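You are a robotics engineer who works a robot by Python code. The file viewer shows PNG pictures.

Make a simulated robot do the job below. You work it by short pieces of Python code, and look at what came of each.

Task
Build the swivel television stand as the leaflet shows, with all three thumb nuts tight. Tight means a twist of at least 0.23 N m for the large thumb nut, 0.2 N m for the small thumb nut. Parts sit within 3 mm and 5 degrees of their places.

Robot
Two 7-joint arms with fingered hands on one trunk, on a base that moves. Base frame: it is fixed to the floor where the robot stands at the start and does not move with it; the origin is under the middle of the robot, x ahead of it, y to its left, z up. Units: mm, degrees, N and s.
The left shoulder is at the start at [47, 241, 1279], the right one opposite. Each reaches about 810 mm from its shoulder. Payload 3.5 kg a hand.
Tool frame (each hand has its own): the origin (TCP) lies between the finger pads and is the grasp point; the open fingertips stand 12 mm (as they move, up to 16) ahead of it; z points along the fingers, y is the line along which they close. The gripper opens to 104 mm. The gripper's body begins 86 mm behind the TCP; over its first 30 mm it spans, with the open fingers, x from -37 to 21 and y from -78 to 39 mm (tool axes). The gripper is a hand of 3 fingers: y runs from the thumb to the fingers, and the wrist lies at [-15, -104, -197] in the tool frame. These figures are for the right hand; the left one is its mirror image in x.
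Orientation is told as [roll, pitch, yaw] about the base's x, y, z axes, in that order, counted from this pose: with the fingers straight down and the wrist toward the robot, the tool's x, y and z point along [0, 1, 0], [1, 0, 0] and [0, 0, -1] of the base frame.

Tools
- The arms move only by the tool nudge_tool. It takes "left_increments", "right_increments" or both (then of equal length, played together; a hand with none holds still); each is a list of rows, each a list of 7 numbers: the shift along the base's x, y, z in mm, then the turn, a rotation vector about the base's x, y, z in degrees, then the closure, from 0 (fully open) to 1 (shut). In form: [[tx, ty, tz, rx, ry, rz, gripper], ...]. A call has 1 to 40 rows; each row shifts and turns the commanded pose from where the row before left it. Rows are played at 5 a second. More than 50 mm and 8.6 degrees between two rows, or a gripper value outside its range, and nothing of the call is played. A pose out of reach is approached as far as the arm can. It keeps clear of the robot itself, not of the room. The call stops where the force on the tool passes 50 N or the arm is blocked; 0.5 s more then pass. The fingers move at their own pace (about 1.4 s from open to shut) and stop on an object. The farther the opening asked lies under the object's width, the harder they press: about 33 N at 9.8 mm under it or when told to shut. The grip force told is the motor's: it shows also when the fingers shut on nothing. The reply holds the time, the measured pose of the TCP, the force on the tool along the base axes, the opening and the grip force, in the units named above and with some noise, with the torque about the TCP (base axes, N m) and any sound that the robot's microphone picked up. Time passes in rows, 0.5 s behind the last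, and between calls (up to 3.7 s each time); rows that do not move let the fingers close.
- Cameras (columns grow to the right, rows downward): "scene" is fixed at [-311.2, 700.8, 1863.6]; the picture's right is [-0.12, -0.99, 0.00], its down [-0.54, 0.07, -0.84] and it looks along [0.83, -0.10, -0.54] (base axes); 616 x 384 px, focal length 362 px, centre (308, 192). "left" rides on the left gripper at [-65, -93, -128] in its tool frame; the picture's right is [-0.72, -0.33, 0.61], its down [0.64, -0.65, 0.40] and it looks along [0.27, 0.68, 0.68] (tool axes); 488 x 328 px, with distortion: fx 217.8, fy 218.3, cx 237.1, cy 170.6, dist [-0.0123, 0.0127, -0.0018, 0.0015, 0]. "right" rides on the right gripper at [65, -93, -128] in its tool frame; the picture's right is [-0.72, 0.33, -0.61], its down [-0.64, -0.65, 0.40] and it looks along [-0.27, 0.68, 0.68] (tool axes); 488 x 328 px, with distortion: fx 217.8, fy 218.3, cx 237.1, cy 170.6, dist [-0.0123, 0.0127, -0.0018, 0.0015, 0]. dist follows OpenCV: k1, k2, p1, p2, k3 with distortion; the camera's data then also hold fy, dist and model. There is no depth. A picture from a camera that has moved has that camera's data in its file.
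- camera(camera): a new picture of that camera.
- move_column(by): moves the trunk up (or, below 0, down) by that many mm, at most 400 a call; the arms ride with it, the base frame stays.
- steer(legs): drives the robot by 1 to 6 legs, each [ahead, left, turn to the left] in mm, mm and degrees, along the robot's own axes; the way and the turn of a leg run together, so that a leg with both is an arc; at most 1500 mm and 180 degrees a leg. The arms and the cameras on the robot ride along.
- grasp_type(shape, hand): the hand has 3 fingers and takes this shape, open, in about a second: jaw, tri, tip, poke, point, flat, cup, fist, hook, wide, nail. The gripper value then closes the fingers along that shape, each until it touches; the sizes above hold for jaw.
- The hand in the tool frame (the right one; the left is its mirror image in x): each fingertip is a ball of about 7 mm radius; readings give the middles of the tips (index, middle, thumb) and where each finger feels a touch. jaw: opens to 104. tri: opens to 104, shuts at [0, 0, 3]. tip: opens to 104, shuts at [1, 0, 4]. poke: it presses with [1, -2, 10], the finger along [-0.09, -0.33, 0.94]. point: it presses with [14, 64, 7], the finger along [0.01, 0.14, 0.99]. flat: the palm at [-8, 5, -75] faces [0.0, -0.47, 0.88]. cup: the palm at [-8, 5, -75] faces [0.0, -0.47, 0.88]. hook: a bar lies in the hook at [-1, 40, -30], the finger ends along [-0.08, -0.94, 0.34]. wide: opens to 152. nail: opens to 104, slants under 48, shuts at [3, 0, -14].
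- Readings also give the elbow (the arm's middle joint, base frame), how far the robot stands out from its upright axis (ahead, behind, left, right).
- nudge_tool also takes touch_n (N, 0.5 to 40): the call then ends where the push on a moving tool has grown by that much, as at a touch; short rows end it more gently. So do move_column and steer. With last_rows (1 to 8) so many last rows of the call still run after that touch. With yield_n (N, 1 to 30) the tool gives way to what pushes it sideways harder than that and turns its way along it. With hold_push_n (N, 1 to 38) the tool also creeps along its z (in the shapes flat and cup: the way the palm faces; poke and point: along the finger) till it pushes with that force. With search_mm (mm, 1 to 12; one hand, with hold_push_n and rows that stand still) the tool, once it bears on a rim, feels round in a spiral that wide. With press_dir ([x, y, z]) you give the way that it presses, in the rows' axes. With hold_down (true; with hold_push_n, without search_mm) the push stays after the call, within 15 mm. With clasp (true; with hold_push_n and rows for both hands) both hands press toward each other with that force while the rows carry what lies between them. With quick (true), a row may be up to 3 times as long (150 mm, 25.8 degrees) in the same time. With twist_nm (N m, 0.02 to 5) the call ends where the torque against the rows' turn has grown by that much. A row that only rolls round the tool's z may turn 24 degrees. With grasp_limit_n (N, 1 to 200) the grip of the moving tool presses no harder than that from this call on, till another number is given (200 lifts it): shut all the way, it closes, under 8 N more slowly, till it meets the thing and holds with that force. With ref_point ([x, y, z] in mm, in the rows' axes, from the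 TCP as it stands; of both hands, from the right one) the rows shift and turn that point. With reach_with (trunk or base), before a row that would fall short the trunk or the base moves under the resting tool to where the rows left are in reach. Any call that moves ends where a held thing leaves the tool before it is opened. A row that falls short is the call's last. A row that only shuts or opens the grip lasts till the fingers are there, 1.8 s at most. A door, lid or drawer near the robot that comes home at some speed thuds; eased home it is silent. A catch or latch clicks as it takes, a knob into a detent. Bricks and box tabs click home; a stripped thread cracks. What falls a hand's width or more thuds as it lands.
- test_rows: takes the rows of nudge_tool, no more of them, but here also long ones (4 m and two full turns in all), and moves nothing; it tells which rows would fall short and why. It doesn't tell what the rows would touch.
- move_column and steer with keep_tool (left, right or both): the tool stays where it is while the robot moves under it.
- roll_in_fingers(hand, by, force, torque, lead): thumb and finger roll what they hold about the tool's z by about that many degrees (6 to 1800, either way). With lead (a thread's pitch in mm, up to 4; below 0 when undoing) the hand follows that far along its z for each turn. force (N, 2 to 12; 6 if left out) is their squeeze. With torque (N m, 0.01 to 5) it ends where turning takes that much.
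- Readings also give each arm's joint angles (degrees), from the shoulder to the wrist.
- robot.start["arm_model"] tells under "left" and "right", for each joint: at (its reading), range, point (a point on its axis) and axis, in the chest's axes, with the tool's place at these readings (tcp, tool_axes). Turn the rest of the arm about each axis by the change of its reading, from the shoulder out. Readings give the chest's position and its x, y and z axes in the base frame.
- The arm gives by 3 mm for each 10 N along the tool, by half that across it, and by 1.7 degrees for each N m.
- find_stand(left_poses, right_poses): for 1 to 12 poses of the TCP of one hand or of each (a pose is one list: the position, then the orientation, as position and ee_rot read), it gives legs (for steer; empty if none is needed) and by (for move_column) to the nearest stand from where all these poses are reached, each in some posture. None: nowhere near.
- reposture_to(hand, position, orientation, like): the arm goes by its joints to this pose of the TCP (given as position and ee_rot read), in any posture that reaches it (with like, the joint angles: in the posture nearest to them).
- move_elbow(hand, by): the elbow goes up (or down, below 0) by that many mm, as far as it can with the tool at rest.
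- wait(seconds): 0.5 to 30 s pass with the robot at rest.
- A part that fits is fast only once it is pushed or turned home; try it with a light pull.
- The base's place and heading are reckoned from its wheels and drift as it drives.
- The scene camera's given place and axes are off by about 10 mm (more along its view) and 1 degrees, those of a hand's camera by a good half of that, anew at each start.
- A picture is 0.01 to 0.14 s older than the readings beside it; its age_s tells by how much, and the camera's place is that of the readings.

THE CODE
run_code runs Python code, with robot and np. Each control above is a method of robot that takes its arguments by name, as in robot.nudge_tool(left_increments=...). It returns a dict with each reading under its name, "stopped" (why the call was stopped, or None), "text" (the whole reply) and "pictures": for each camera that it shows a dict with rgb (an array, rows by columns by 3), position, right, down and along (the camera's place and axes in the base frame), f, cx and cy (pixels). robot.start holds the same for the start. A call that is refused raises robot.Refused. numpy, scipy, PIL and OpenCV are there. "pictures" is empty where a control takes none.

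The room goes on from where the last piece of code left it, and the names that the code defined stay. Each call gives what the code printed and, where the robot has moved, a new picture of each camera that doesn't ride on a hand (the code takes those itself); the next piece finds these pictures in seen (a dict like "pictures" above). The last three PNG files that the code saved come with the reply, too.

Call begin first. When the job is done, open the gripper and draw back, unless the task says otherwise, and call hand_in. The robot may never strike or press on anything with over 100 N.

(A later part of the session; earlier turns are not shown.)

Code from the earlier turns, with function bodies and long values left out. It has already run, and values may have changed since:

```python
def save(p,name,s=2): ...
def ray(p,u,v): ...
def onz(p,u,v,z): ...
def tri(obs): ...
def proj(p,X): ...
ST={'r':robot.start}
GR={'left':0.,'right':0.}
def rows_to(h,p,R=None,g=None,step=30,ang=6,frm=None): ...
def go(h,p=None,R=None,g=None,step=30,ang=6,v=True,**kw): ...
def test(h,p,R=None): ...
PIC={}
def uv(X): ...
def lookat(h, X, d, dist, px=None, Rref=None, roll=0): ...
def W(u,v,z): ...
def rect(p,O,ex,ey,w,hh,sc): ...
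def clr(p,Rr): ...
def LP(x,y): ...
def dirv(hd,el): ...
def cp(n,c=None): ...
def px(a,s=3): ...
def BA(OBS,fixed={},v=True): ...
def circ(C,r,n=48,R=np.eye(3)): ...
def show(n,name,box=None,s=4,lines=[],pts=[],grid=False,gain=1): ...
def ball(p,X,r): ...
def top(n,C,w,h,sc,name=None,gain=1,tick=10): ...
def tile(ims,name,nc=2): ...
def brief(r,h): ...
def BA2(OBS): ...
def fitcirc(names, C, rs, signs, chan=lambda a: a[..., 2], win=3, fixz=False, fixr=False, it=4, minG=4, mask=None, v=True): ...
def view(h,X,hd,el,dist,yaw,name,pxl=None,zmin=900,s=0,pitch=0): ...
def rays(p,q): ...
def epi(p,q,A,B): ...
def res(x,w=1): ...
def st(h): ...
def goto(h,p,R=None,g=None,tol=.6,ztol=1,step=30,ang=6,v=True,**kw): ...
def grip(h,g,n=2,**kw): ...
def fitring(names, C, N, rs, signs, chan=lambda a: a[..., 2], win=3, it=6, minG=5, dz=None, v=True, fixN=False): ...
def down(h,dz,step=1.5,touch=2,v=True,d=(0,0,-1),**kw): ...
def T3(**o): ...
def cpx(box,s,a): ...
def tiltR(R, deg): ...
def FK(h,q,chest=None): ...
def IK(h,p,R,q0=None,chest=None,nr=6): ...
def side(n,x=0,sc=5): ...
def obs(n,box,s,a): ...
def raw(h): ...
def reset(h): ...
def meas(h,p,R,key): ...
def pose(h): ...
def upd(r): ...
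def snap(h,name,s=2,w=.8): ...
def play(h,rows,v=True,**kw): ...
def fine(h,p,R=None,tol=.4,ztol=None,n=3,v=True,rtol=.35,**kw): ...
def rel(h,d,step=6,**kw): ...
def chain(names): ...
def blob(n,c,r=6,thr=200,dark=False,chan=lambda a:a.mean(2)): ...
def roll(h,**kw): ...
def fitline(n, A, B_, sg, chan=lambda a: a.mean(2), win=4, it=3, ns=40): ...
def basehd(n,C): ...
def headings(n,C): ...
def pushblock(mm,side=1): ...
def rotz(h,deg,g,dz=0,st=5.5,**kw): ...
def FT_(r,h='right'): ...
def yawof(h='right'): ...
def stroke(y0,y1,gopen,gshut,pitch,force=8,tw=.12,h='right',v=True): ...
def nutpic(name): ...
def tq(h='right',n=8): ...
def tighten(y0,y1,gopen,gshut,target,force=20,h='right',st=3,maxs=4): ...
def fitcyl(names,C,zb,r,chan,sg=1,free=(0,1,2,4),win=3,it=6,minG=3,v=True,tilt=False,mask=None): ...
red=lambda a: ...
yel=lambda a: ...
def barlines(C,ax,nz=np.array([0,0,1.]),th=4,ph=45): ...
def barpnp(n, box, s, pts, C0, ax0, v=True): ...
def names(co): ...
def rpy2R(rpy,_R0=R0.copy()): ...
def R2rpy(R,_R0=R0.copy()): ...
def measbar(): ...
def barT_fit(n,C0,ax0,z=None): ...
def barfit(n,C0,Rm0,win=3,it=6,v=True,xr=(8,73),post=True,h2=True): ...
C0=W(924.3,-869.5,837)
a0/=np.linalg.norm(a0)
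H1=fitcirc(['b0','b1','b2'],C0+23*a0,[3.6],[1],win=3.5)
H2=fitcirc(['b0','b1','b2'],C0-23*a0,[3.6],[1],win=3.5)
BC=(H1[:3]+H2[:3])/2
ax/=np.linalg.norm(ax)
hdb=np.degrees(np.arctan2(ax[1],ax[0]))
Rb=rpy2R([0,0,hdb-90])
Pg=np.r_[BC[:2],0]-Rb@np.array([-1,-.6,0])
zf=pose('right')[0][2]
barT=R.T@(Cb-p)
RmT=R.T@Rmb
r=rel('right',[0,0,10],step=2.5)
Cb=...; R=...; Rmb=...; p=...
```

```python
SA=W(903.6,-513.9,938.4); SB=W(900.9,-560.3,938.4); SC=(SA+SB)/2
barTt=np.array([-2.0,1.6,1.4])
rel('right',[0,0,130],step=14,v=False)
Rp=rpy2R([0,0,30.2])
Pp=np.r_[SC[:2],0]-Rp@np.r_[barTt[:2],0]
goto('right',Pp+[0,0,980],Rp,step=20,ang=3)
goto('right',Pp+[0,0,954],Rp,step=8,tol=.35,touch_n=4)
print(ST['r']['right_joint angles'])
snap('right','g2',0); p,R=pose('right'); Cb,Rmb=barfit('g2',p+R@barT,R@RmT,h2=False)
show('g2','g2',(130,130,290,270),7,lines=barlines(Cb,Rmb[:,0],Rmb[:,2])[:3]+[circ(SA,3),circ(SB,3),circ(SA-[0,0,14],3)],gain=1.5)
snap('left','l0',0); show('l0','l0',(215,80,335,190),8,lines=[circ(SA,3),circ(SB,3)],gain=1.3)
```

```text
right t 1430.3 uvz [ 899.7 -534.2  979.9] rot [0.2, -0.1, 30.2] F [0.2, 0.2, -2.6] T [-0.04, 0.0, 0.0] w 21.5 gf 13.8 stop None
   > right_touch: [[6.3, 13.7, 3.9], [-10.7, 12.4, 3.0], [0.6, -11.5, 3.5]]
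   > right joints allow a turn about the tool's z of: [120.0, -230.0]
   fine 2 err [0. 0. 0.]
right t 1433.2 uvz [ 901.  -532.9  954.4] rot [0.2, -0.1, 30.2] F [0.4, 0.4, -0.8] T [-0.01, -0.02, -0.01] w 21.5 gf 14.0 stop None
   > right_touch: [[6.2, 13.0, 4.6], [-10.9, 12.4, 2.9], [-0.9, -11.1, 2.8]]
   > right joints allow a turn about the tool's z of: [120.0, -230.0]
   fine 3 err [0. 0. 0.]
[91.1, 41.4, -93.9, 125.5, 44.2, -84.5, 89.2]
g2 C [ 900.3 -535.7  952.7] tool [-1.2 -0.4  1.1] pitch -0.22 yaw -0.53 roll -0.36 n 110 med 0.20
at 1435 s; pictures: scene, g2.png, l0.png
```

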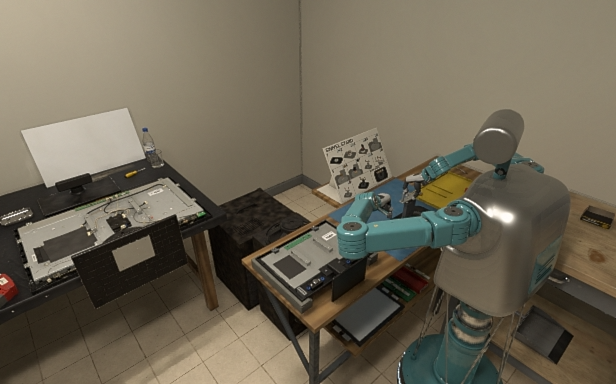

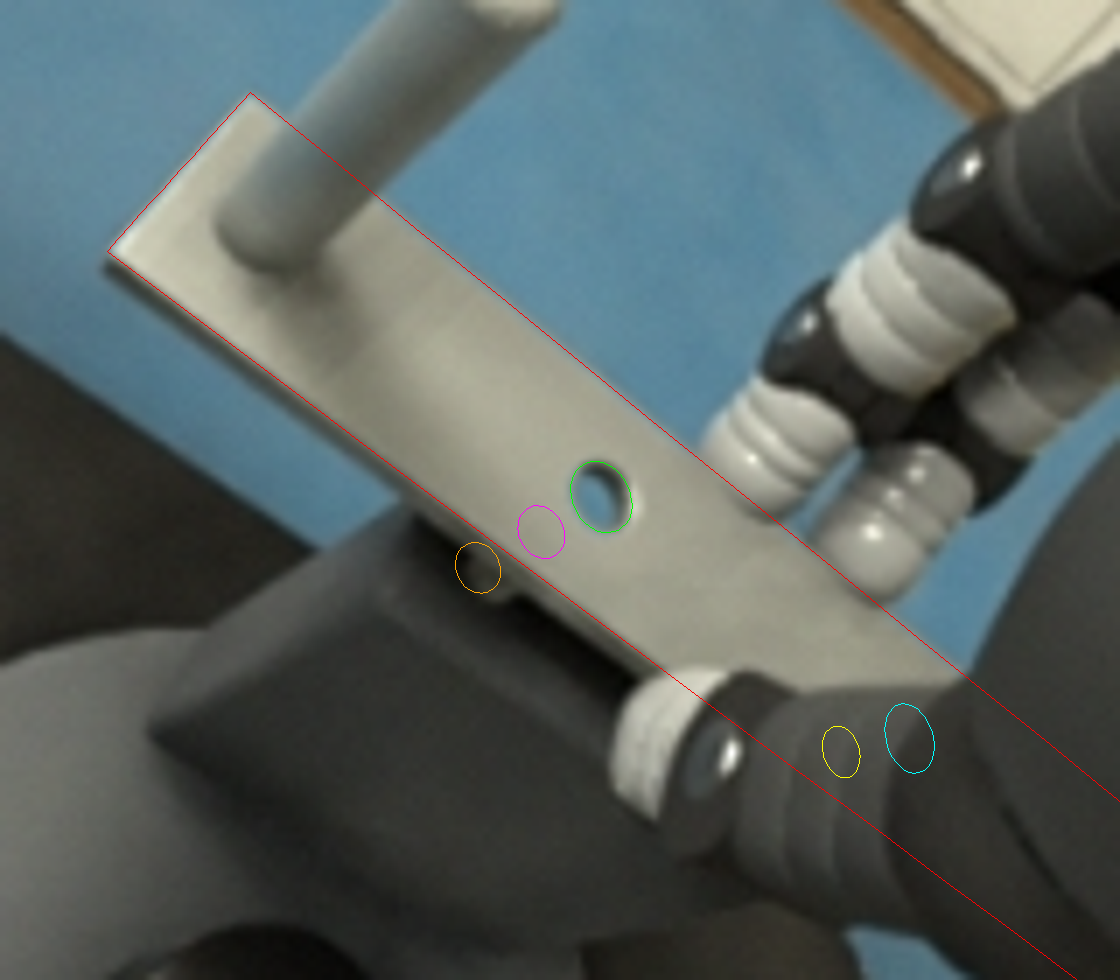

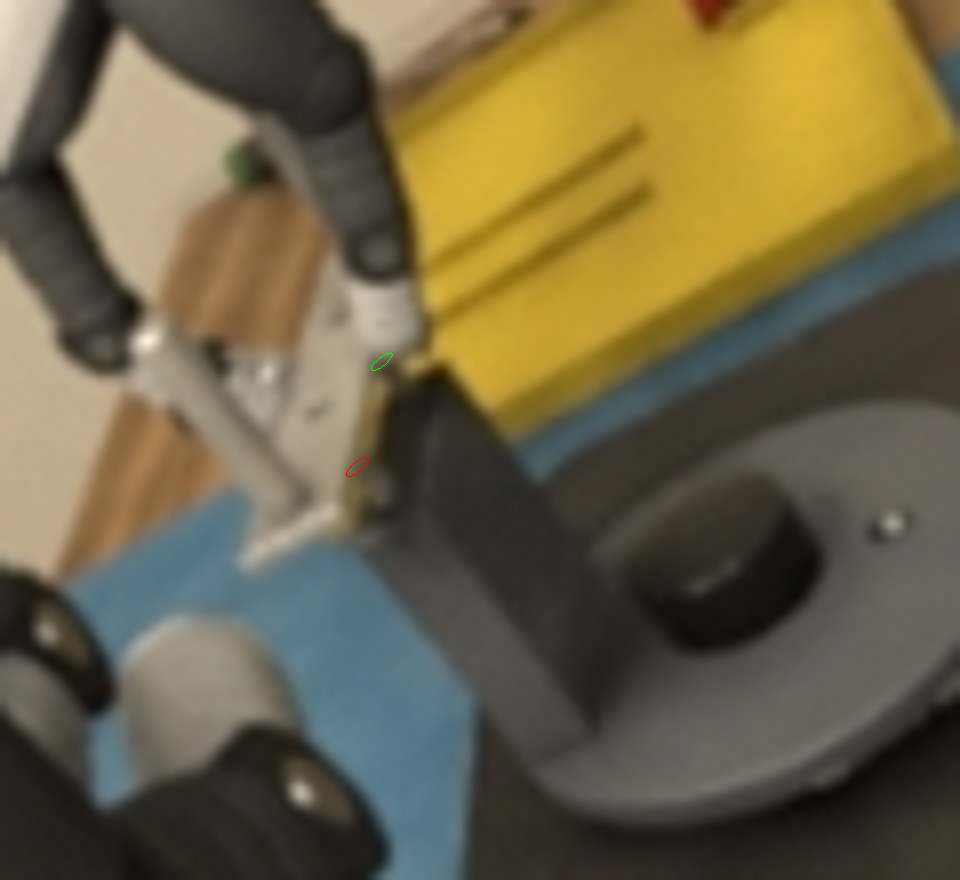

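```python
def bartrue(n,Cb,k=.988):
    o=cp(n)['position']; return o+(Cb-o)/k
Ct=bartrue('g2',Cb); e=SC-Ct; e[2]=0; dy=121.7-np.degrees(np.arctan2(Rmb[1,0],Rmb[0,0])); print(uv(Ct),uv(e),dy)
play('right',[[float(e[0]),float(e[1]),-4,0,0,float(dy),1],[0,0,0,0,0,0,1]],v=False)
r=down('right',10,1,2)
snap('right','g3',0,w=0); p,R=pose('right'); Cb,Rmb=barfit('g3',p+R@barT,R@RmT,h2=False); print(uv(bartrue('g3',Cb)))
show('g3','g2',(130,130,290,270),7,lines=barlines(Cb,Rmb[:,0],Rmb[:,2])[:1]+[circ(SA,3)],gain=1.5)
```

```text
[ 901.3 -536.7  951.2] [ 0.9 -0.4  0. ] 0.9862973905202068
right t 1437.7 uvz [ 902.4 -535.3  939.7] rot [0.0, -0.1, 31.2] F [0.2, -0.1, -1.6] T [-0.04, -0.01, -0.02] w 20.5 gf 14.1 stop None
   > right_touch: [[5.4, 12.5, 4.5], [-9.7, 12.8, 3.1], [1.0, -10.7, 3.3]]
   > right joints allow a turn about the tool's z of: [90.0, -230.0]
g3 C [ 901.3 -536.1  938.6] tool [-0.9 -0.5  1.1] pitch -1.29 yaw -0.39 roll -0.54 n 108 med 0.19
[ 902.3 -537.   937.1]
at 1438 s; pictures: scene, g2.png
```

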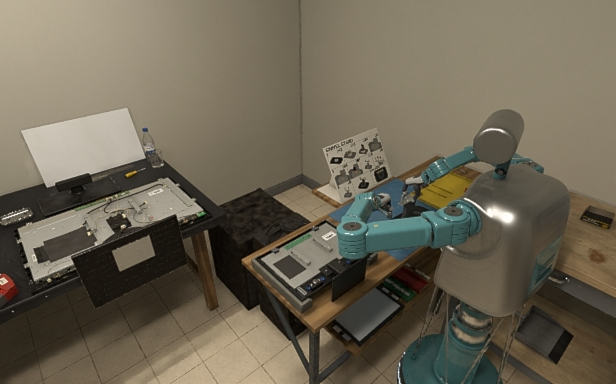

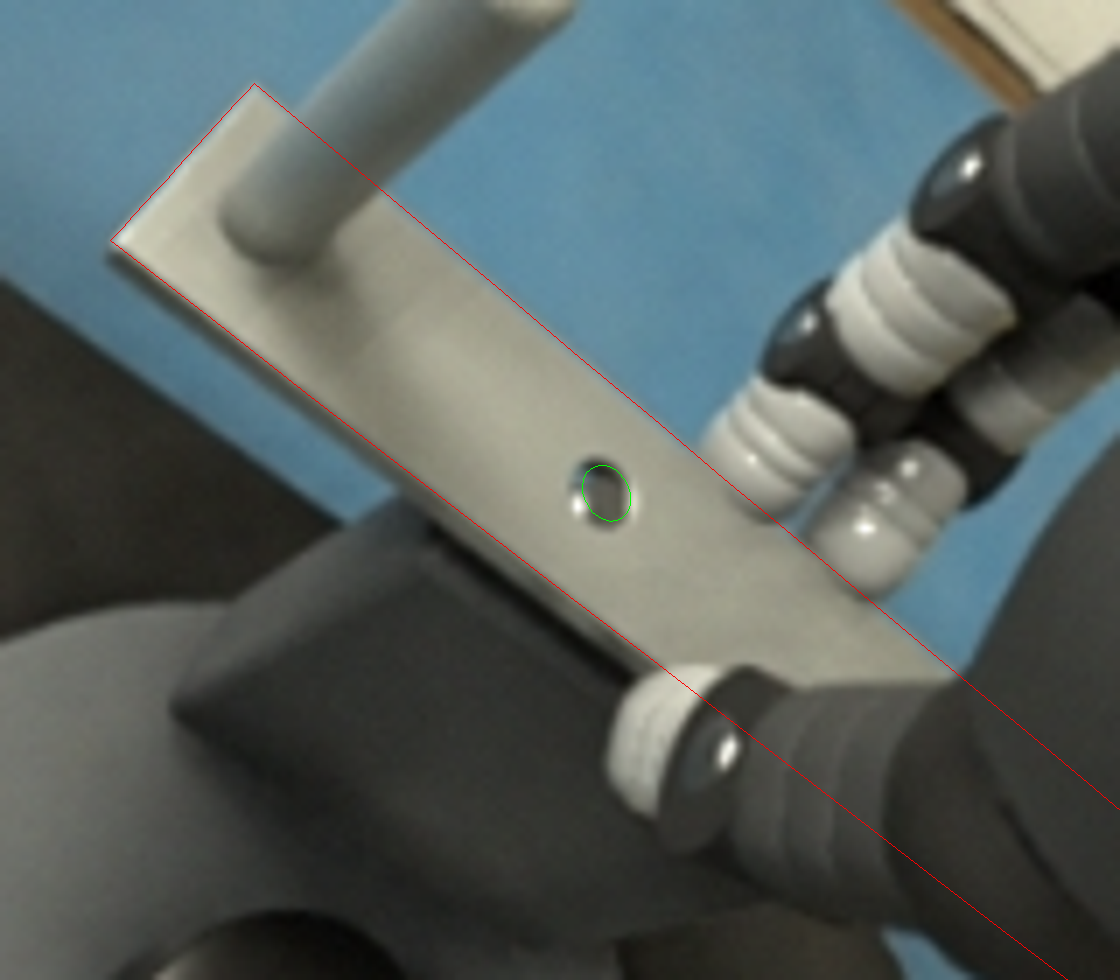

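```python
r=down('right',13,1,3)
r=play('right',[[0,0,0,0,0,0,1]]*3)
snap('right','g3',0,w=0); p,R=pose('right'); Cb,Rmb=barfit('g3',p+R@barT,R@RmT,h2=False); print(uv(bartrue('g3',Cb)))
show('g3','g2',(130,130,290,270),7,lines=barlines(Cb,Rmb[:,0],Rmb[:,2])[:1]+[circ(SA,3)],gain=1.5)
snap('left','l0',0); show('l0','l0',(215,80,335,190),8,gain=1.3)
```

```text
right t 1440.2 uvz [ 901.  -535.9  936. ] rot [0.0, -0.2, 31.2] F [-0.2, 0.8, 0.0] T [-0.01, -0.02, 0.0] w 17.3 gf 13.7 stop stopped in row 10 (right hand): the force on the tool changed by as much as was asked; the commanded pose now lies on the row's line, as far along as the tool got
   > right_touch: [[3.3, 13.9, 9.7], [-10.9, 13.4, 6.4], [-4.3, -11.0, 9.1]]
   > right joints allow a turn about the tool's z of: [90.0, -230.0]
   > stopped in row 10 (right hand): the force on the tool changed by as much as was asked; the commanded pose now lies on the row's line, as far along as the tool got
right t 1441.0 uvz [ 901.  -535.9  936. ] rot [0.0, -0.1, 31.2] F [0.3, 0.1, 0.0] T [0.02, 0.0, 0.01] w 17.2 gf 14.0 stop None
   > left_mean force: [-0.16, 0.28, 0.08]
   > right_mean force: [0.1, 0.09, 0.28]
   > right_touch: [[2.8, 11.5, 8.8], [-10.8, 12.6, 7.1], [-3.8, -10.7, 9.2]]
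   > right joints allow a turn about the tool's z of: [90.0, -230.0]
g3 C [ 895.7 -534.8  941.5] tool [ 0.6 -5.5 -5.7] pitch -13.63 yaw -4.07 roll -0.53 n 36 med 0.23
[ 896.6 -535.7  940.1]
at 1442 s; pictures: scene, g2.png, l0.png
```

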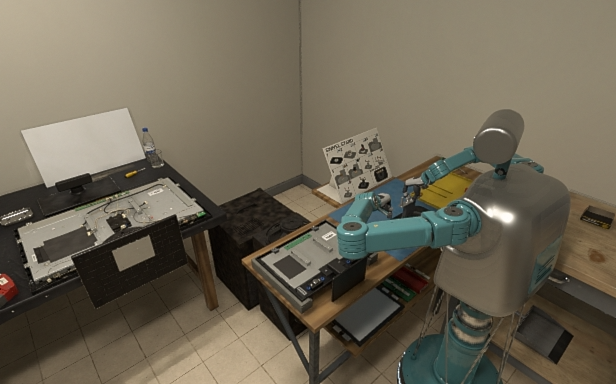

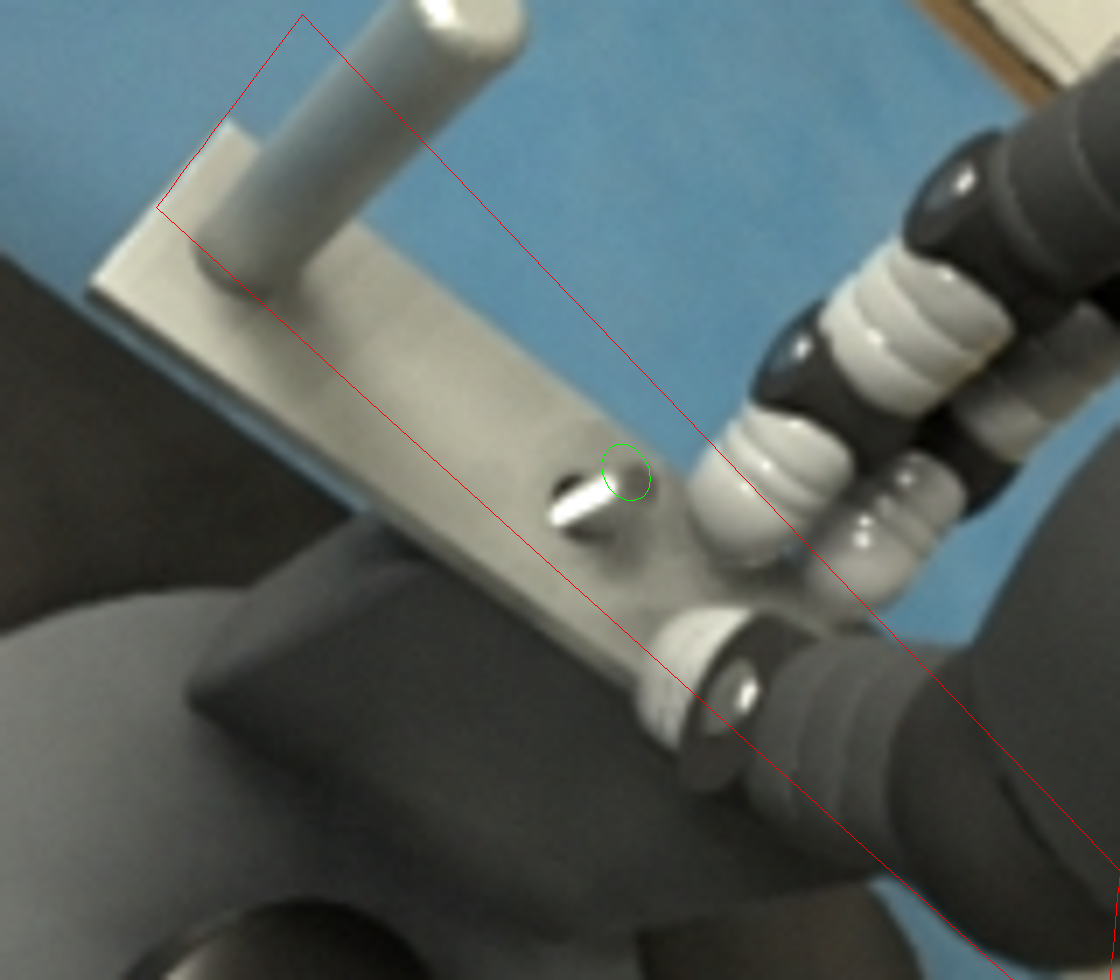

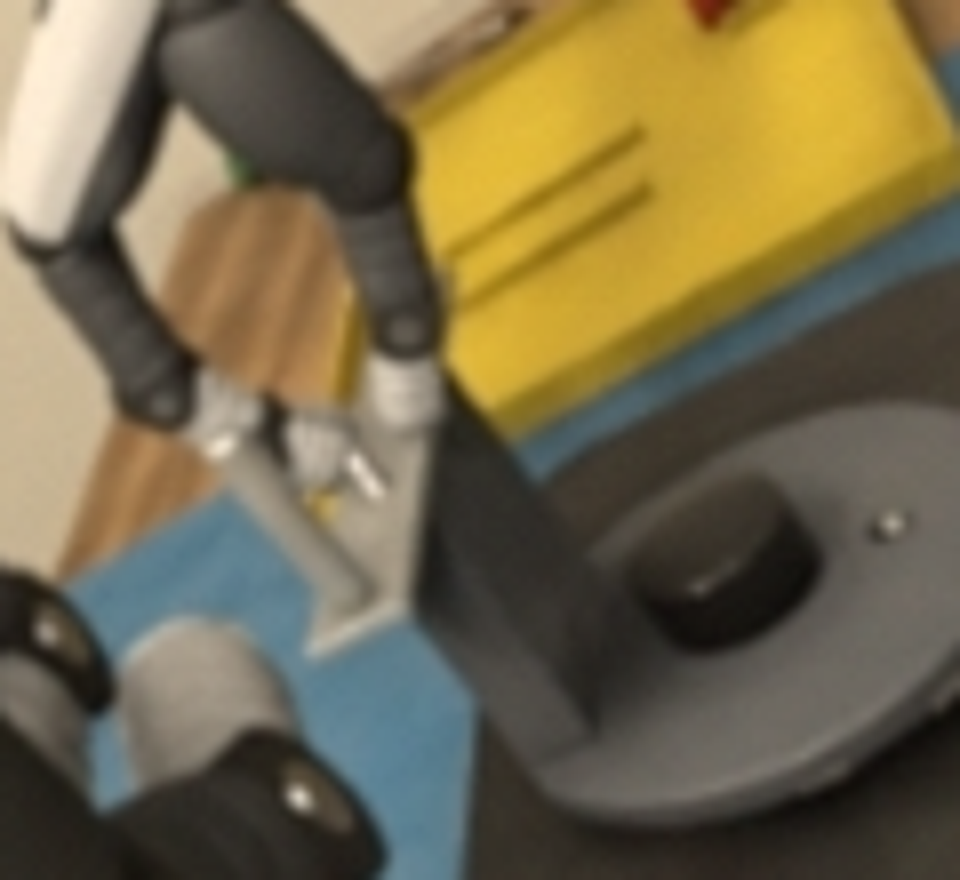

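```python
r=play('right',[[0,0,0,0,0,0,g] for g in (.85,.75,.68,.6,.6,.6)],v=False)
rel('right',[0,0,15],step=4,touch_n=4,v=False); rel('right',[0,0,70],step=15)
SCb=SC-[0,0,9]
view('right',SCb,30,80,220,35,'k0',zmin=1000)
view('right',SCb,0,50,190,35,'k1',zmin=990)
view('right',SCb,70,55,190,70,'k2',zmin=990)
view('right',SCb,35,30,190,40,'k4',zmin=985)
axS=(SA-SB)/np.linalg.norm(SA-SB)
ims=[]
for n in ['k0','k1','k2','k4']:
    q=proj(cp(n),SC)[0].astype(int); ims.append(show(n,None,(q[0]-100,q[1]-90,q[0]+100,q[1]+90),4,lines=barlines(SC-[0,0,9.5],axS)[:5]+[circ(SA,3),circ(SB,3)],gain=1.3))
tile(ims,'k',2)
```

```text
right t 1447.1 uvz [ 900.  -536.3 1020.2] rot [0.0, -0.1, 31.2] F [-0.4, 0.5, 0.4] T [0.02, 0.03, -0.01] w 39.1 gf 0.0 stop None
   > right joints allow a turn about the tool's z of: [100.0, -230.0]
right t 1456.0 uvz [ 898.7 -604.1 1025.5] rot [-5.0, -24.3, 45.9] F [0.0, 0.8, -0.4] T [-0.01, -0.02, 0.02] w 39.1 gf 0.0 stop None
   > right hand out of reach, approached as far as the arm can: row 6 (row 6: joint 4 at its end (1 is at the shoulder); short by 10.0 mm and 6.0 degrees)
   > right joints allow a turn about the tool's z of: [0.0, -250.0]
at 1457 s; pictures: scene, k.png
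```

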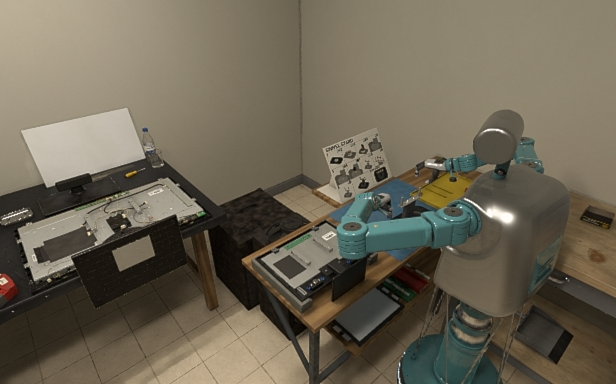

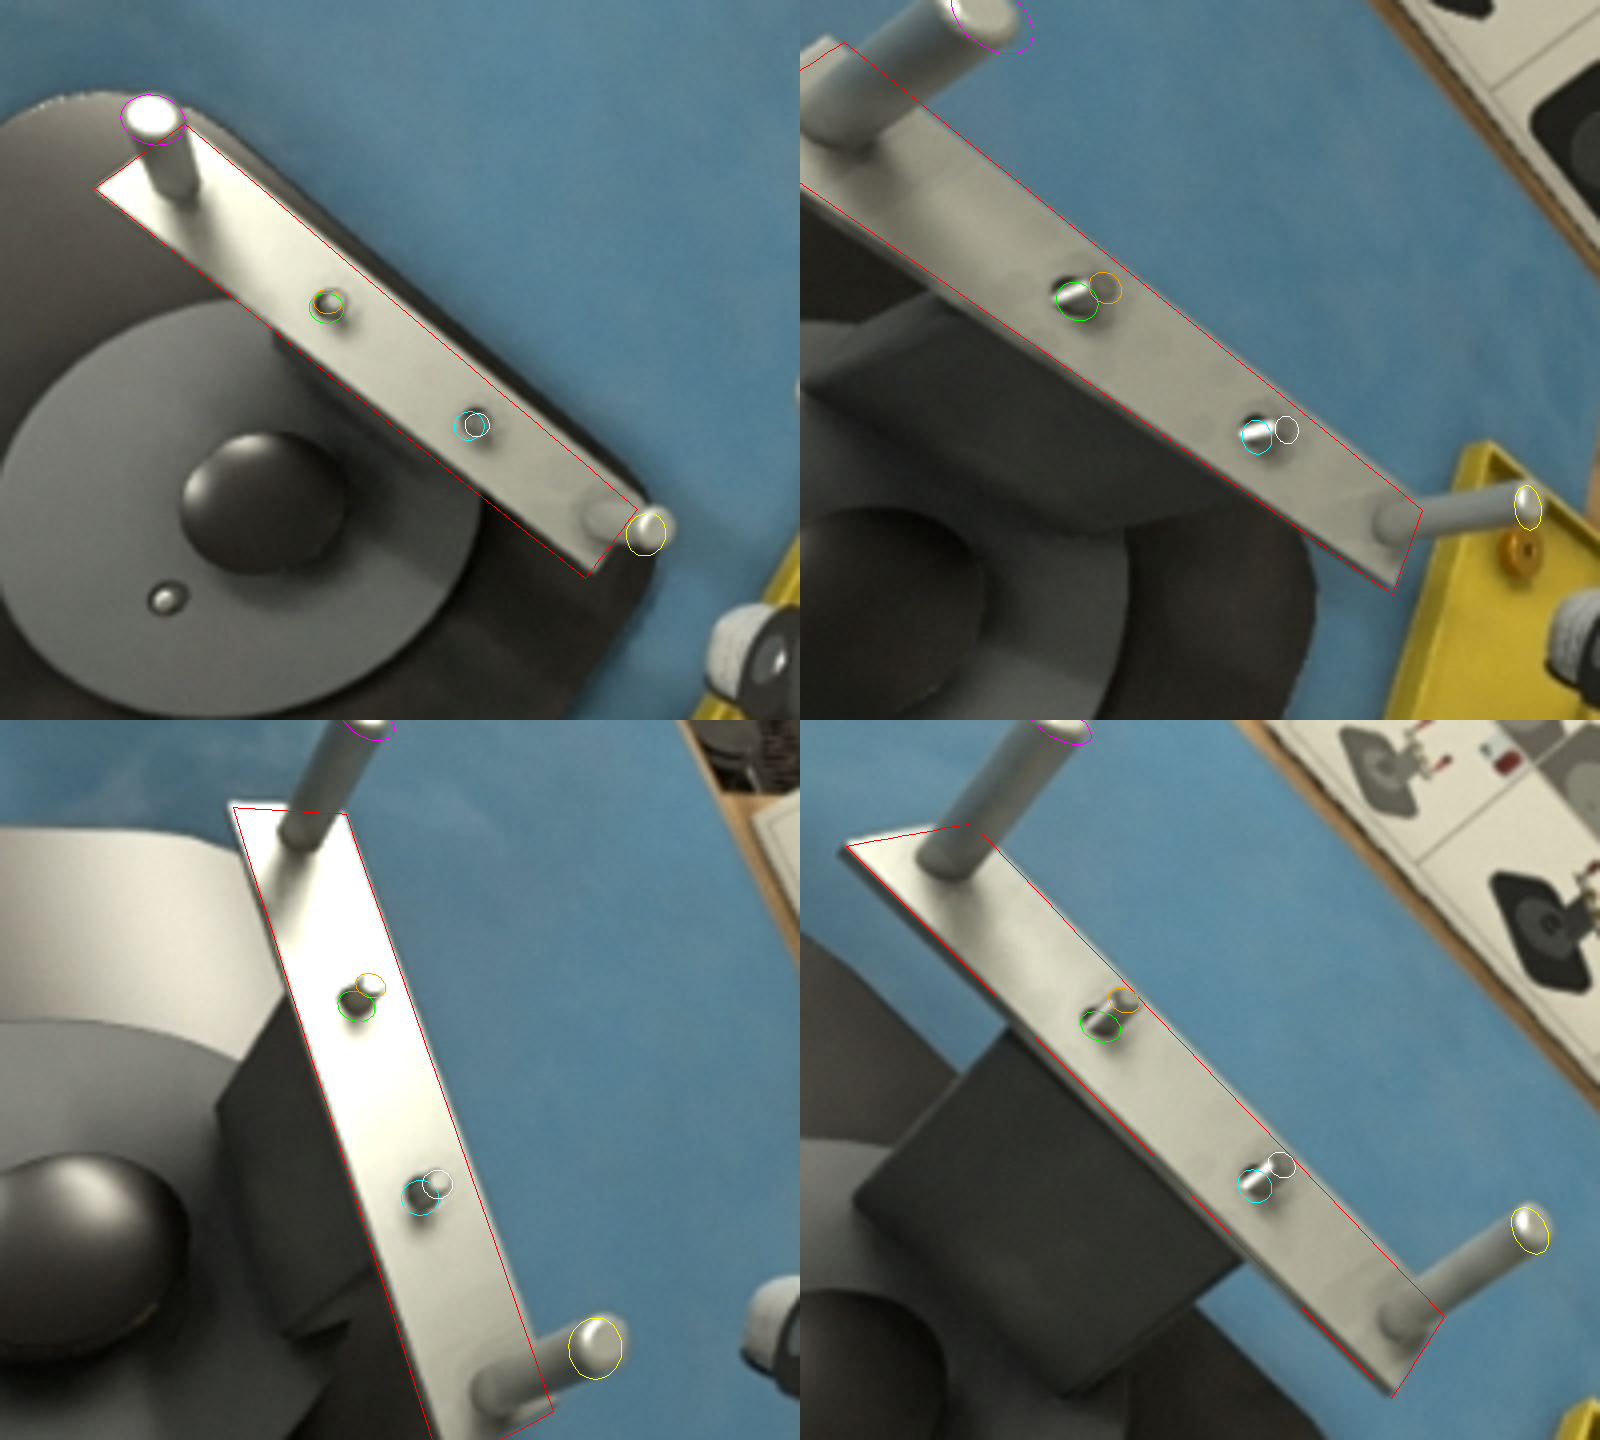

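```python
go('right',W(900,-660,1030),rpy2R([0,0,70]),v=False)
goto('right',W(930,-780,990),rpy2R([0,0,90]),v=False)
upd(robot.grasp_type(shape='tip',hand='right')); GR['right']=0
r=grip('right',.66,n=3)
NA=W(980,-761.3,836)
view('right',NA,60,80,170,85,'n0',zmin=880)
view('right',NA,100,55,150,110,'n1',zmin=875)
view('right',NA,30,55,150,60,'n2',zmin=875)
chn=lambda a:a[...,1]-0.6*a[...,0]
x_,L_=fitcyl(['n0','n1','n2'],NA,824.7,12.2,chn,1,free=(0,1,2,4),minG=1.5)
ims=[]
for n in ['n0','n1','n2']:
    q=proj(cp(n),NA)[0].astype(int); ims.append(show(n,None,(q[0]-35,q[1]-35,q[0]+35,q[1]+35),7,lines=L_,gain=1.2))
tile(ims,'k',3)
```

```text
right t 1463.1 uvz [ 930.2 -779.2  988.9] rot [0.2, 0.5, 89.8] F [-0.4, -0.1, 0.1] T [0.01, 0.02, 0.04] w 34.6 gf 0.0 stop None
   > left_mean force: [-0.15, -0.16, -0.06]
   > right_mean force: [0.13, -0.06, -0.06]
   > right joints allow a turn about the tool's z of: [210.0, -120.0]
   tips [[-0.3, 24.3, 4.4], [-9.5, -3.8, -46.7], [-0.6, -26.5, 3.1]]
cyl [ 980.2 -763.   837.3] zb 824.7 r 12.41 tilt [0. 0.] n 190 med 0.88
at 1471 s; pictures: scene, k.png
```

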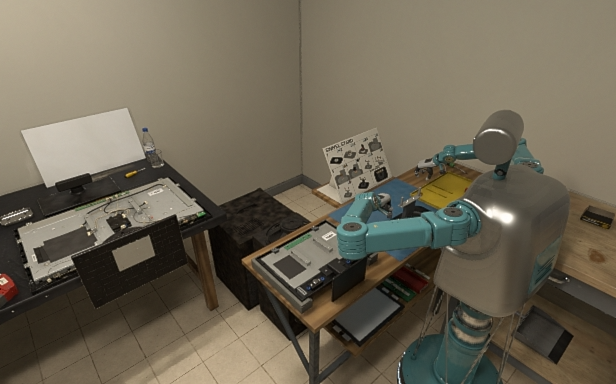

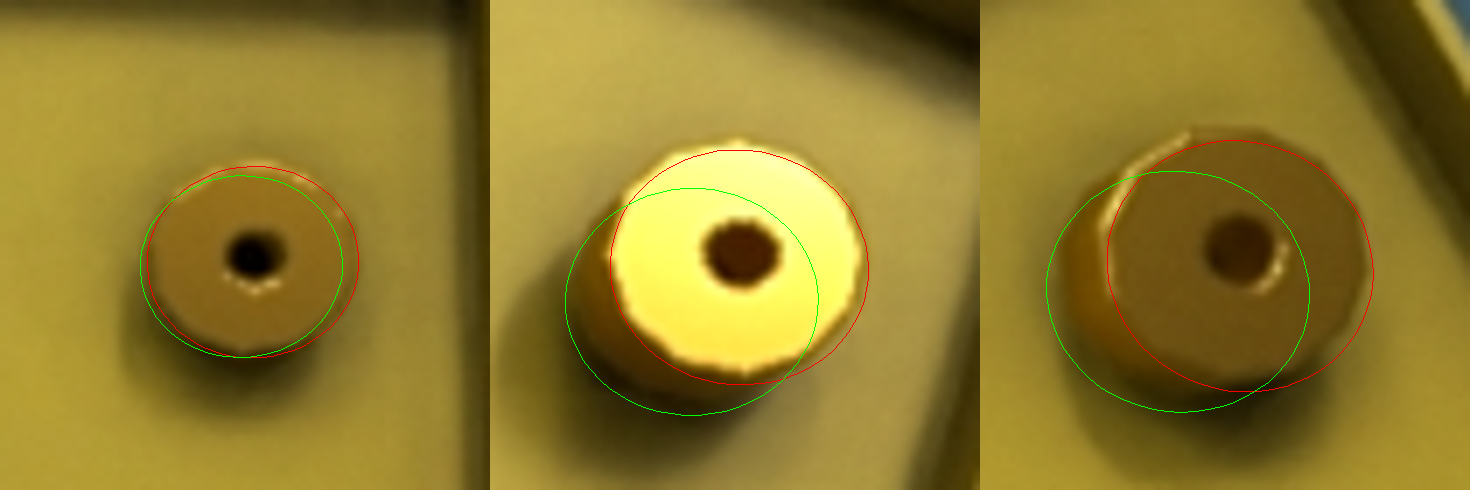

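```python
x_=fitcirc(['n0','n1','n2'],W(980.5,-761.5,837),[3.6],[1],chan=lambda a:a[...,0],win=3)
NA=x_[:3].copy()
Rn=rpy2R([0,0,110])
tipC=np.array([0.3,-.8,0])
Pg=np.r_[NA[:2],0]-Rn@tipC
goto('right',Pg+[0,0,890],Rn,step=15,v=False)
goto('right',Pg+[0,0,856],Rn,step=8,tol=.4,touch_n=4)
snap('right','n3',0); x_=fitcirc(['n3'],NA,[3.6],[1],chan=lambda a:a[...,0],win=3,fixz=True)
p,R=pose('right'); print(R.T@(x_[:3]-p),ST['r']['right_joint angles'])
show('n3','g2',(150,130,330,290),6,lines=[circ(x_[:3],12.2),circ(x_[:3],3.6)])
```

```text
circle [ 980.2 -761.8  836.9] r [3.3] n 216 med 0.4
right t 1476.8 uvz [ 981.  -761.5  857.1] rot [0.0, 0.2, 109.9] F [-0.2, -0.3, 1.1] T [-0.01, 0.0, 0.01] w 35.3 gf 0.1 stop None
   > right joints allow a turn about the tool's z of: [40.0, -10.0]
   fine 0 err [ 0.1 -0.2  0.4]
circle [ 981.  -761.8  836.9] r [3.1] n 73 med 0.1
[-0.3 -0.4 20. ] [80.9, 45.6, -90.3, 46.6, 128.6, -69.0, -90.2]
at 1478 s; pictures: scene, g2.png
```

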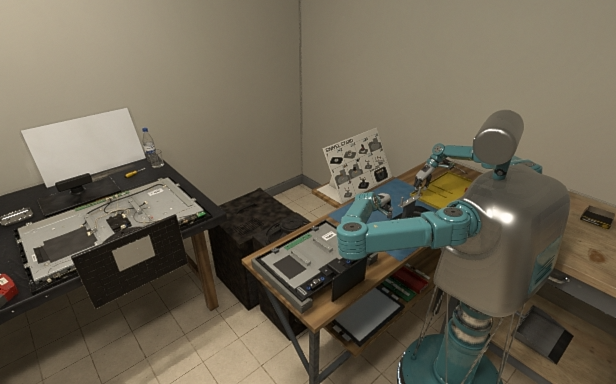

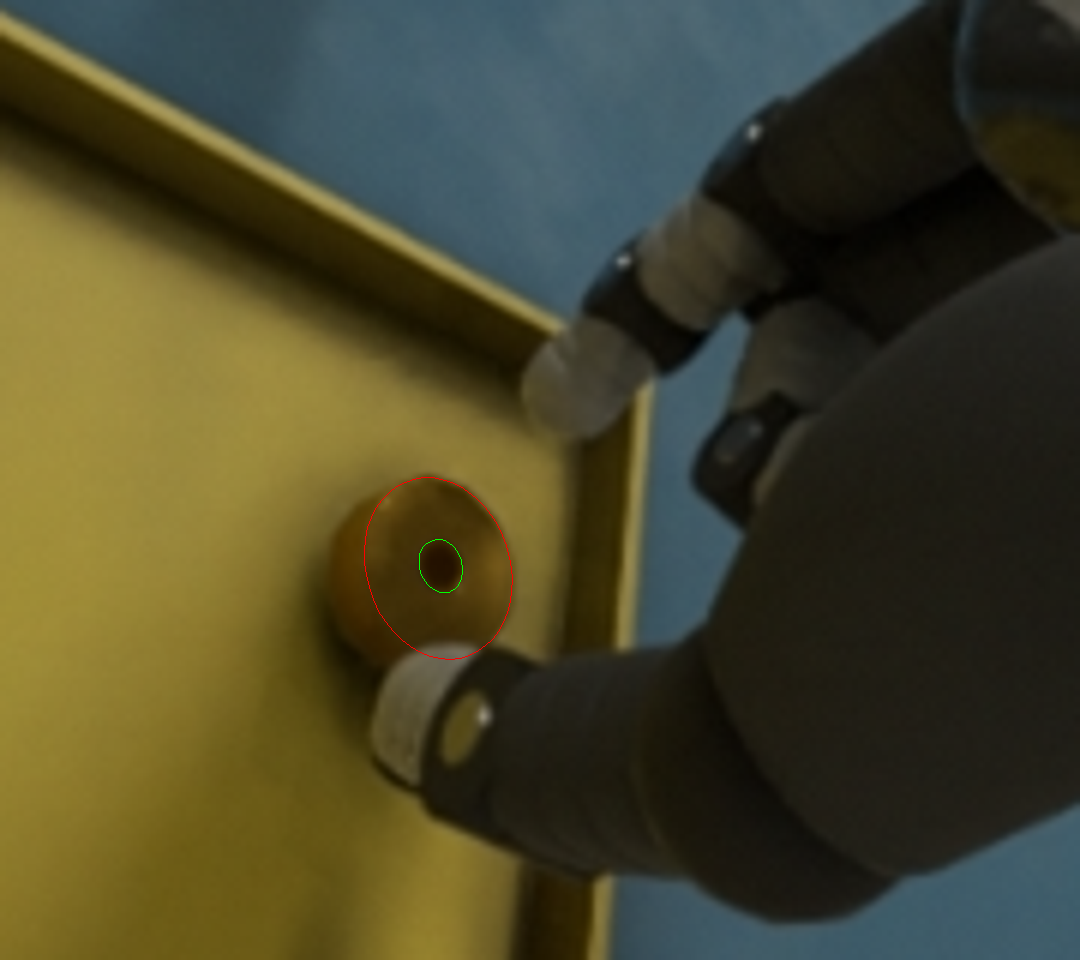

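```python
r=down('right',12,3,3,v=False)
r=down('right',10,1.2,2)
print('z',pose('right')[0][2])
rel('right',[0,0,.8],v=False)
r=play('right',[[0,0,0,0,0,0,g] for g in (.7,.74,.78,.85,1,1,1)],grasp_limit_n=8); print(r['right_fingertips'])
snap('right','n3',0); x_=fitcirc(['n3'],x_[:3],[3.2],[1],chan=lambda a:a[...,0],win=3,fixz=True)
p,R=pose('right'); nutT=R.T@(x_[:3]-p); print('nutT',nutT)
rel('right',[0,0,25],step=5)
snap('right','n4',0); p,R=pose('right'); x_=fitcirc(['n4'],p+R@nutT,[3.2],[1],chan=lambda a:a[...,0],win=3,fixz=True); print(R.T@(x_[:3]-p))
tile([show(n,None,(190,170,290,260),7,lines=[circ(PIC[n]['tcp'][0]+PIC[n]['tcp'][1]@nutT,r_) for r_ in (12.2,3.3)]+[circ(PIC[n]['tcp'][0]+PIC[n]['tcp'][1]@(nutT+[0,0,12]),12.2)],gain=1.5) for n in ('n3','n4')],'k',2)
```

```text
right t 1480.8 uvz [ 980.3 -759.4  836.6] rot [0.3, -0.1, 109.9] F [0.2, 0.3, 0.4] T [0.04, 0.04, 0.0] w 35.4 gf 0.2 stop stopped in row 8 (right hand): the force on the tool changed by as much as was asked; the commanded pose now lies on the row's line, as far along as the tool got
   > right_touch: [[3.1, 27.5, 12.3], -, -]
   > right joints allow a turn about the tool's z of: [40.0, -10.0]
   > stopped in row 8 (right hand): the force on the tool changed by as much as was asked; the commanded pose now lies on the row's line, as far along as the tool got
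z 836.5977288851203
right t 1483.5 uvz [ 981.  -759.9  838.1] rot [0.4, 0.1, 109.9] F [0.4, -0.3, 0.2] T [0.01, 0.0, -0.01] w 21.2 gf 7.1 stop None
   > left_mean force: [-0.05, -0.05, 0.14]
   > right_mean force: [0.11, 0.15, 0.19]
   > right_touch: [[2.2, 10.7, 3.9], -, [-1.7, -13.6, 2.9]]
   > right joints allow a turn about the tool's z of: [40.0, -10.0]
[[1.4, 16.1, 4.0], [-8.8, -2.8, -58.8], [0.4, -17.0, 3.3]]
circle [ 981.5 -760.9  836.9] r [3.] n 73 med 0.09
nutT [-0.5  0.   1.7]
right t 1485.6 uvz [ 981.1 -760.7  864.6] rot [0.3, 0.0, 110.0] F [1.0, -0.2, -0.6] T [-0.03, -0.03, -0.01] w 21.0 gf 7.8 stop None
   > right_touch: [[1.8, 11.1, 3.9], -, [-1.0, -12.9, 2.4]]
   > right joints allow a turn about the tool's z of: [40.0, -10.0]
circle [ 981.7 -761.   862.4] r [3.] n 73 med 0.18
[-0.6 -0.1  1.7]
at 1486 s; pictures: scene, k.png
```

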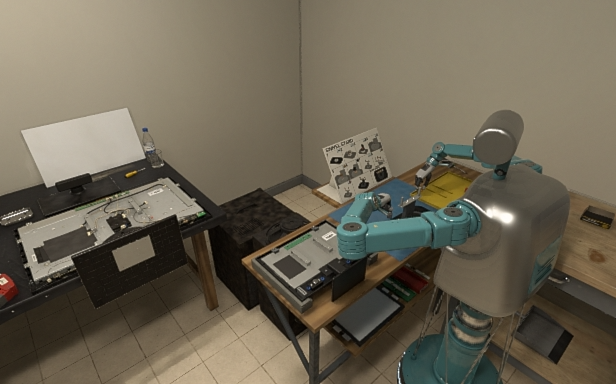

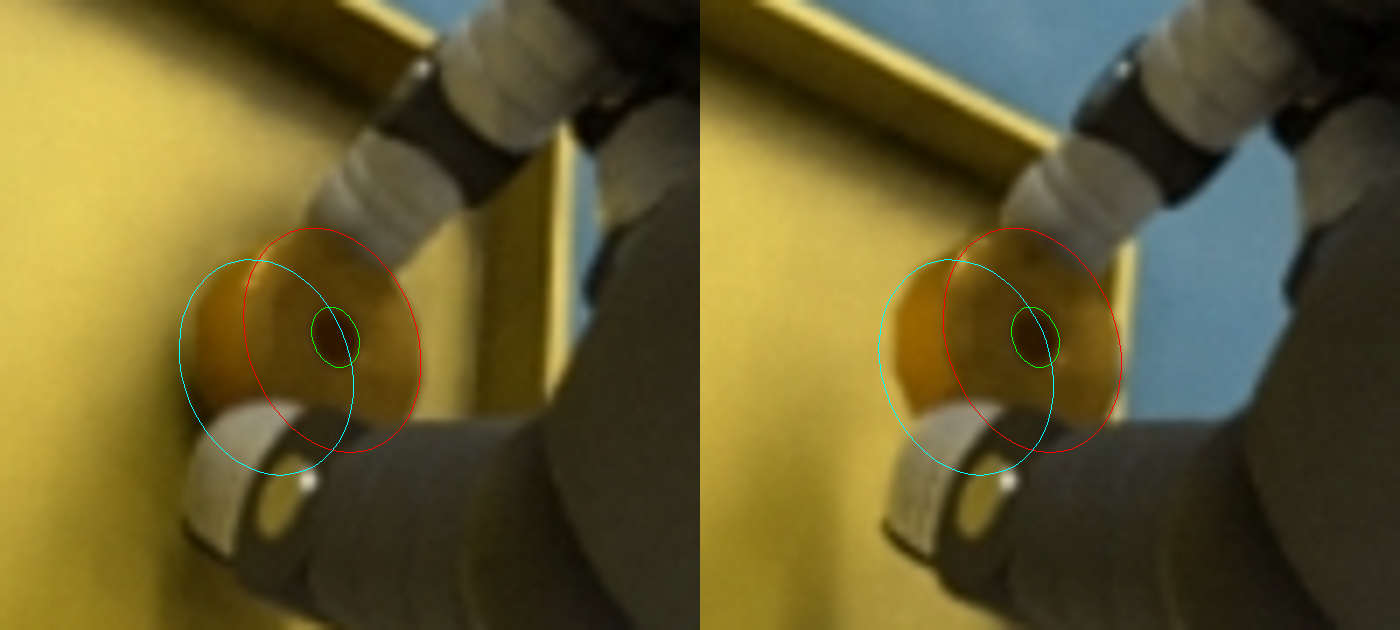

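```python
nutT=np.array([0,-.8,.7])
rel('right',[0,0,140],step=20,v=False)
Rp=rpy2R([0,0,40])
Pp=np.r_[SA[:2],0]-Rp@np.r_[nutT[:2],0]
goto('right',Pp+[0,0,1010],Rp,step=25,ang=5,v=False)
goto('right',Pp+[0,0,975],Rp,step=10,tol=.4,touch_n=4)
print(ST['r']['right_joint angles'],ST['r']['right_elbow'])
snap('right','n3',0)
goto('right',Pp+[0,0,956],Rp,step=6,tol=.4,touch_n=3)
snap('right','n4',0)
ims=[]
for n in ('n3','n4'):
    tp,tR=PIC[n]['tcp']
    ims.append(show(n,None,(150,150,290,290),6,lines=[circ(tp+tR@nutT,r_) for r_ in (12.2,3.3)]+[circ(SA,3),circ(SA-[0,0,9.2],3.6),barlines(SC-[0,0,9.2],axS)[0]],gain=1.3))
tile(ims,'k',2)
```

```text
right t 1494.8 uvz [ 903.4 -513.7  974.6] rot [0.0, 0.0, 40.0] F [-0.2, -0.5, -0.5] T [0.02, 0.01, 0.01] w 21.1 gf 7.8 stop None
   > right_touch: [[1.7, 11.0, 3.2], -, [-1.3, -13.0, 3.2]]
   > right joints allow a turn about the tool's z of: [130.0, -220.0]
   fine 1 err [-0.3  0.  -0.1]
[104.1, 39.9, -103.2, 125.0, 51.4, -73.6, 85.2] [1060.7, -239.7, 1220.8]
right t 1496.8 uvz [ 904.1 -512.4  954.6] rot [0.0, -0.2, 40.0] F [0.2, 0.5, -0.7] T [0.01, 0.0, -0.01] w 21.1 gf 8.3 stop None
   > right_touch: [[2.0, 11.1, 3.6], -, [-1.6, -13.1, 4.0]]
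   > right joints allow a turn about the tool's z of: [110.0, -220.0]
   fine 0 err [-0.1  0.4 -0.4]
at 1498 s; pictures: scene, k.png
```

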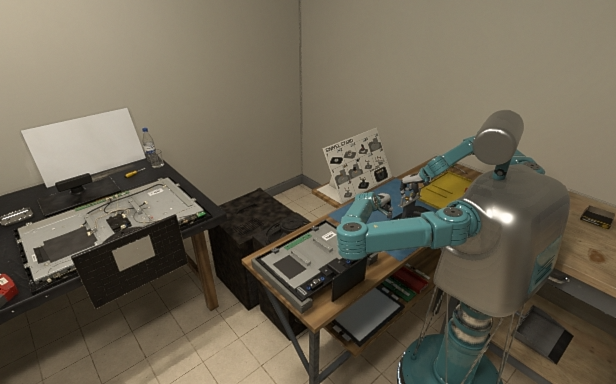

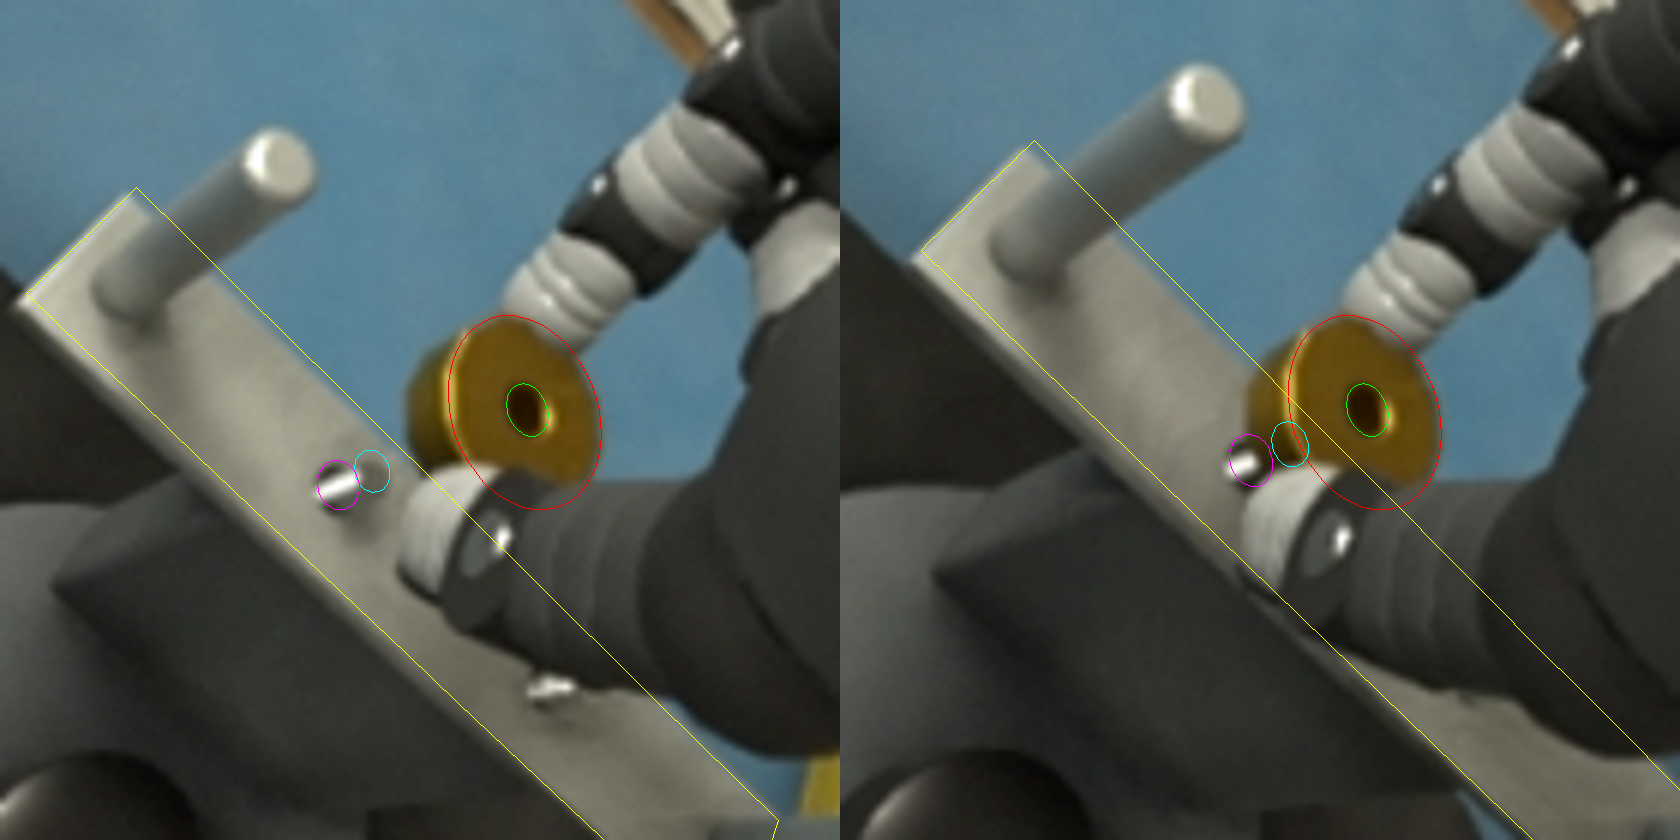

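```python
rel('right',W(-.6,0,0)-W(0,0,0),v=False)
r=down('right',10,.8,2.5)
r=play('right',[[0,0,0,0,0,0,1]]*4); print(uv(pose('right')[0]))
def nutview(n,S):
    snap('right',n,0,w=0); tp,tR=PIC[n]['tcp']
    return show(n,None,(170,160,290,270),7,lines=[circ(tp+tR@nutT,r_) for r_ in (12.2,3.3)]+[barlines(SC-[0,0,9.2],axS)[0]],gain=1.3)
im=nutview('n4',SA); snap('left','l0',0); tile([im,show('l0',None,(215,80,320,176),8,gain=1.3)],'k',2)
```

```text
right t 1500.4 uvz [ 903.7 -513.7  952.2] rot [0.0, 0.0, 40.0] F [0.3, -0.8, 0.8] T [0.0, 0.01, -0.01] w 21.2 gf 7.9 stop stopped in row 10 (right hand): the force on the tool changed by as much as was asked; the commanded pose now lies on the row's line, as far along as the tool got
   > right_touch: [[1.6, 10.5, 3.6], -, [-1.7, -12.2, 3.2]]
   > right joints allow a turn about the tool's z of: [100.0, -220.0]
   > stopped in row 10 (right hand): the force on the tool changed by as much as was asked; the commanded pose now lies on the row's line, as far along as the tool got
right t 1501.2 uvz [ 904.  -514.   950.3] rot [0.0, 0.0, 40.0] F [-0.4, 0.0, -0.4] T [0.0, -0.01, -0.04] w 21.0 gf 7.4 stop None
   > left_mean force: [-0.09, -0.2, -0.11]
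   > right_mean force: [0.05, -0.21, 0.44]
   > right_touch: [[0.1, 11.1, 3.5], -, [-0.9, -12.3, 3.1]]
   > right joints allow a turn about the tool's z of: [100.0, -220.0]
[ 903.8 -513.8  951.2]
at 1502 s; pictures: scene, k.png
```

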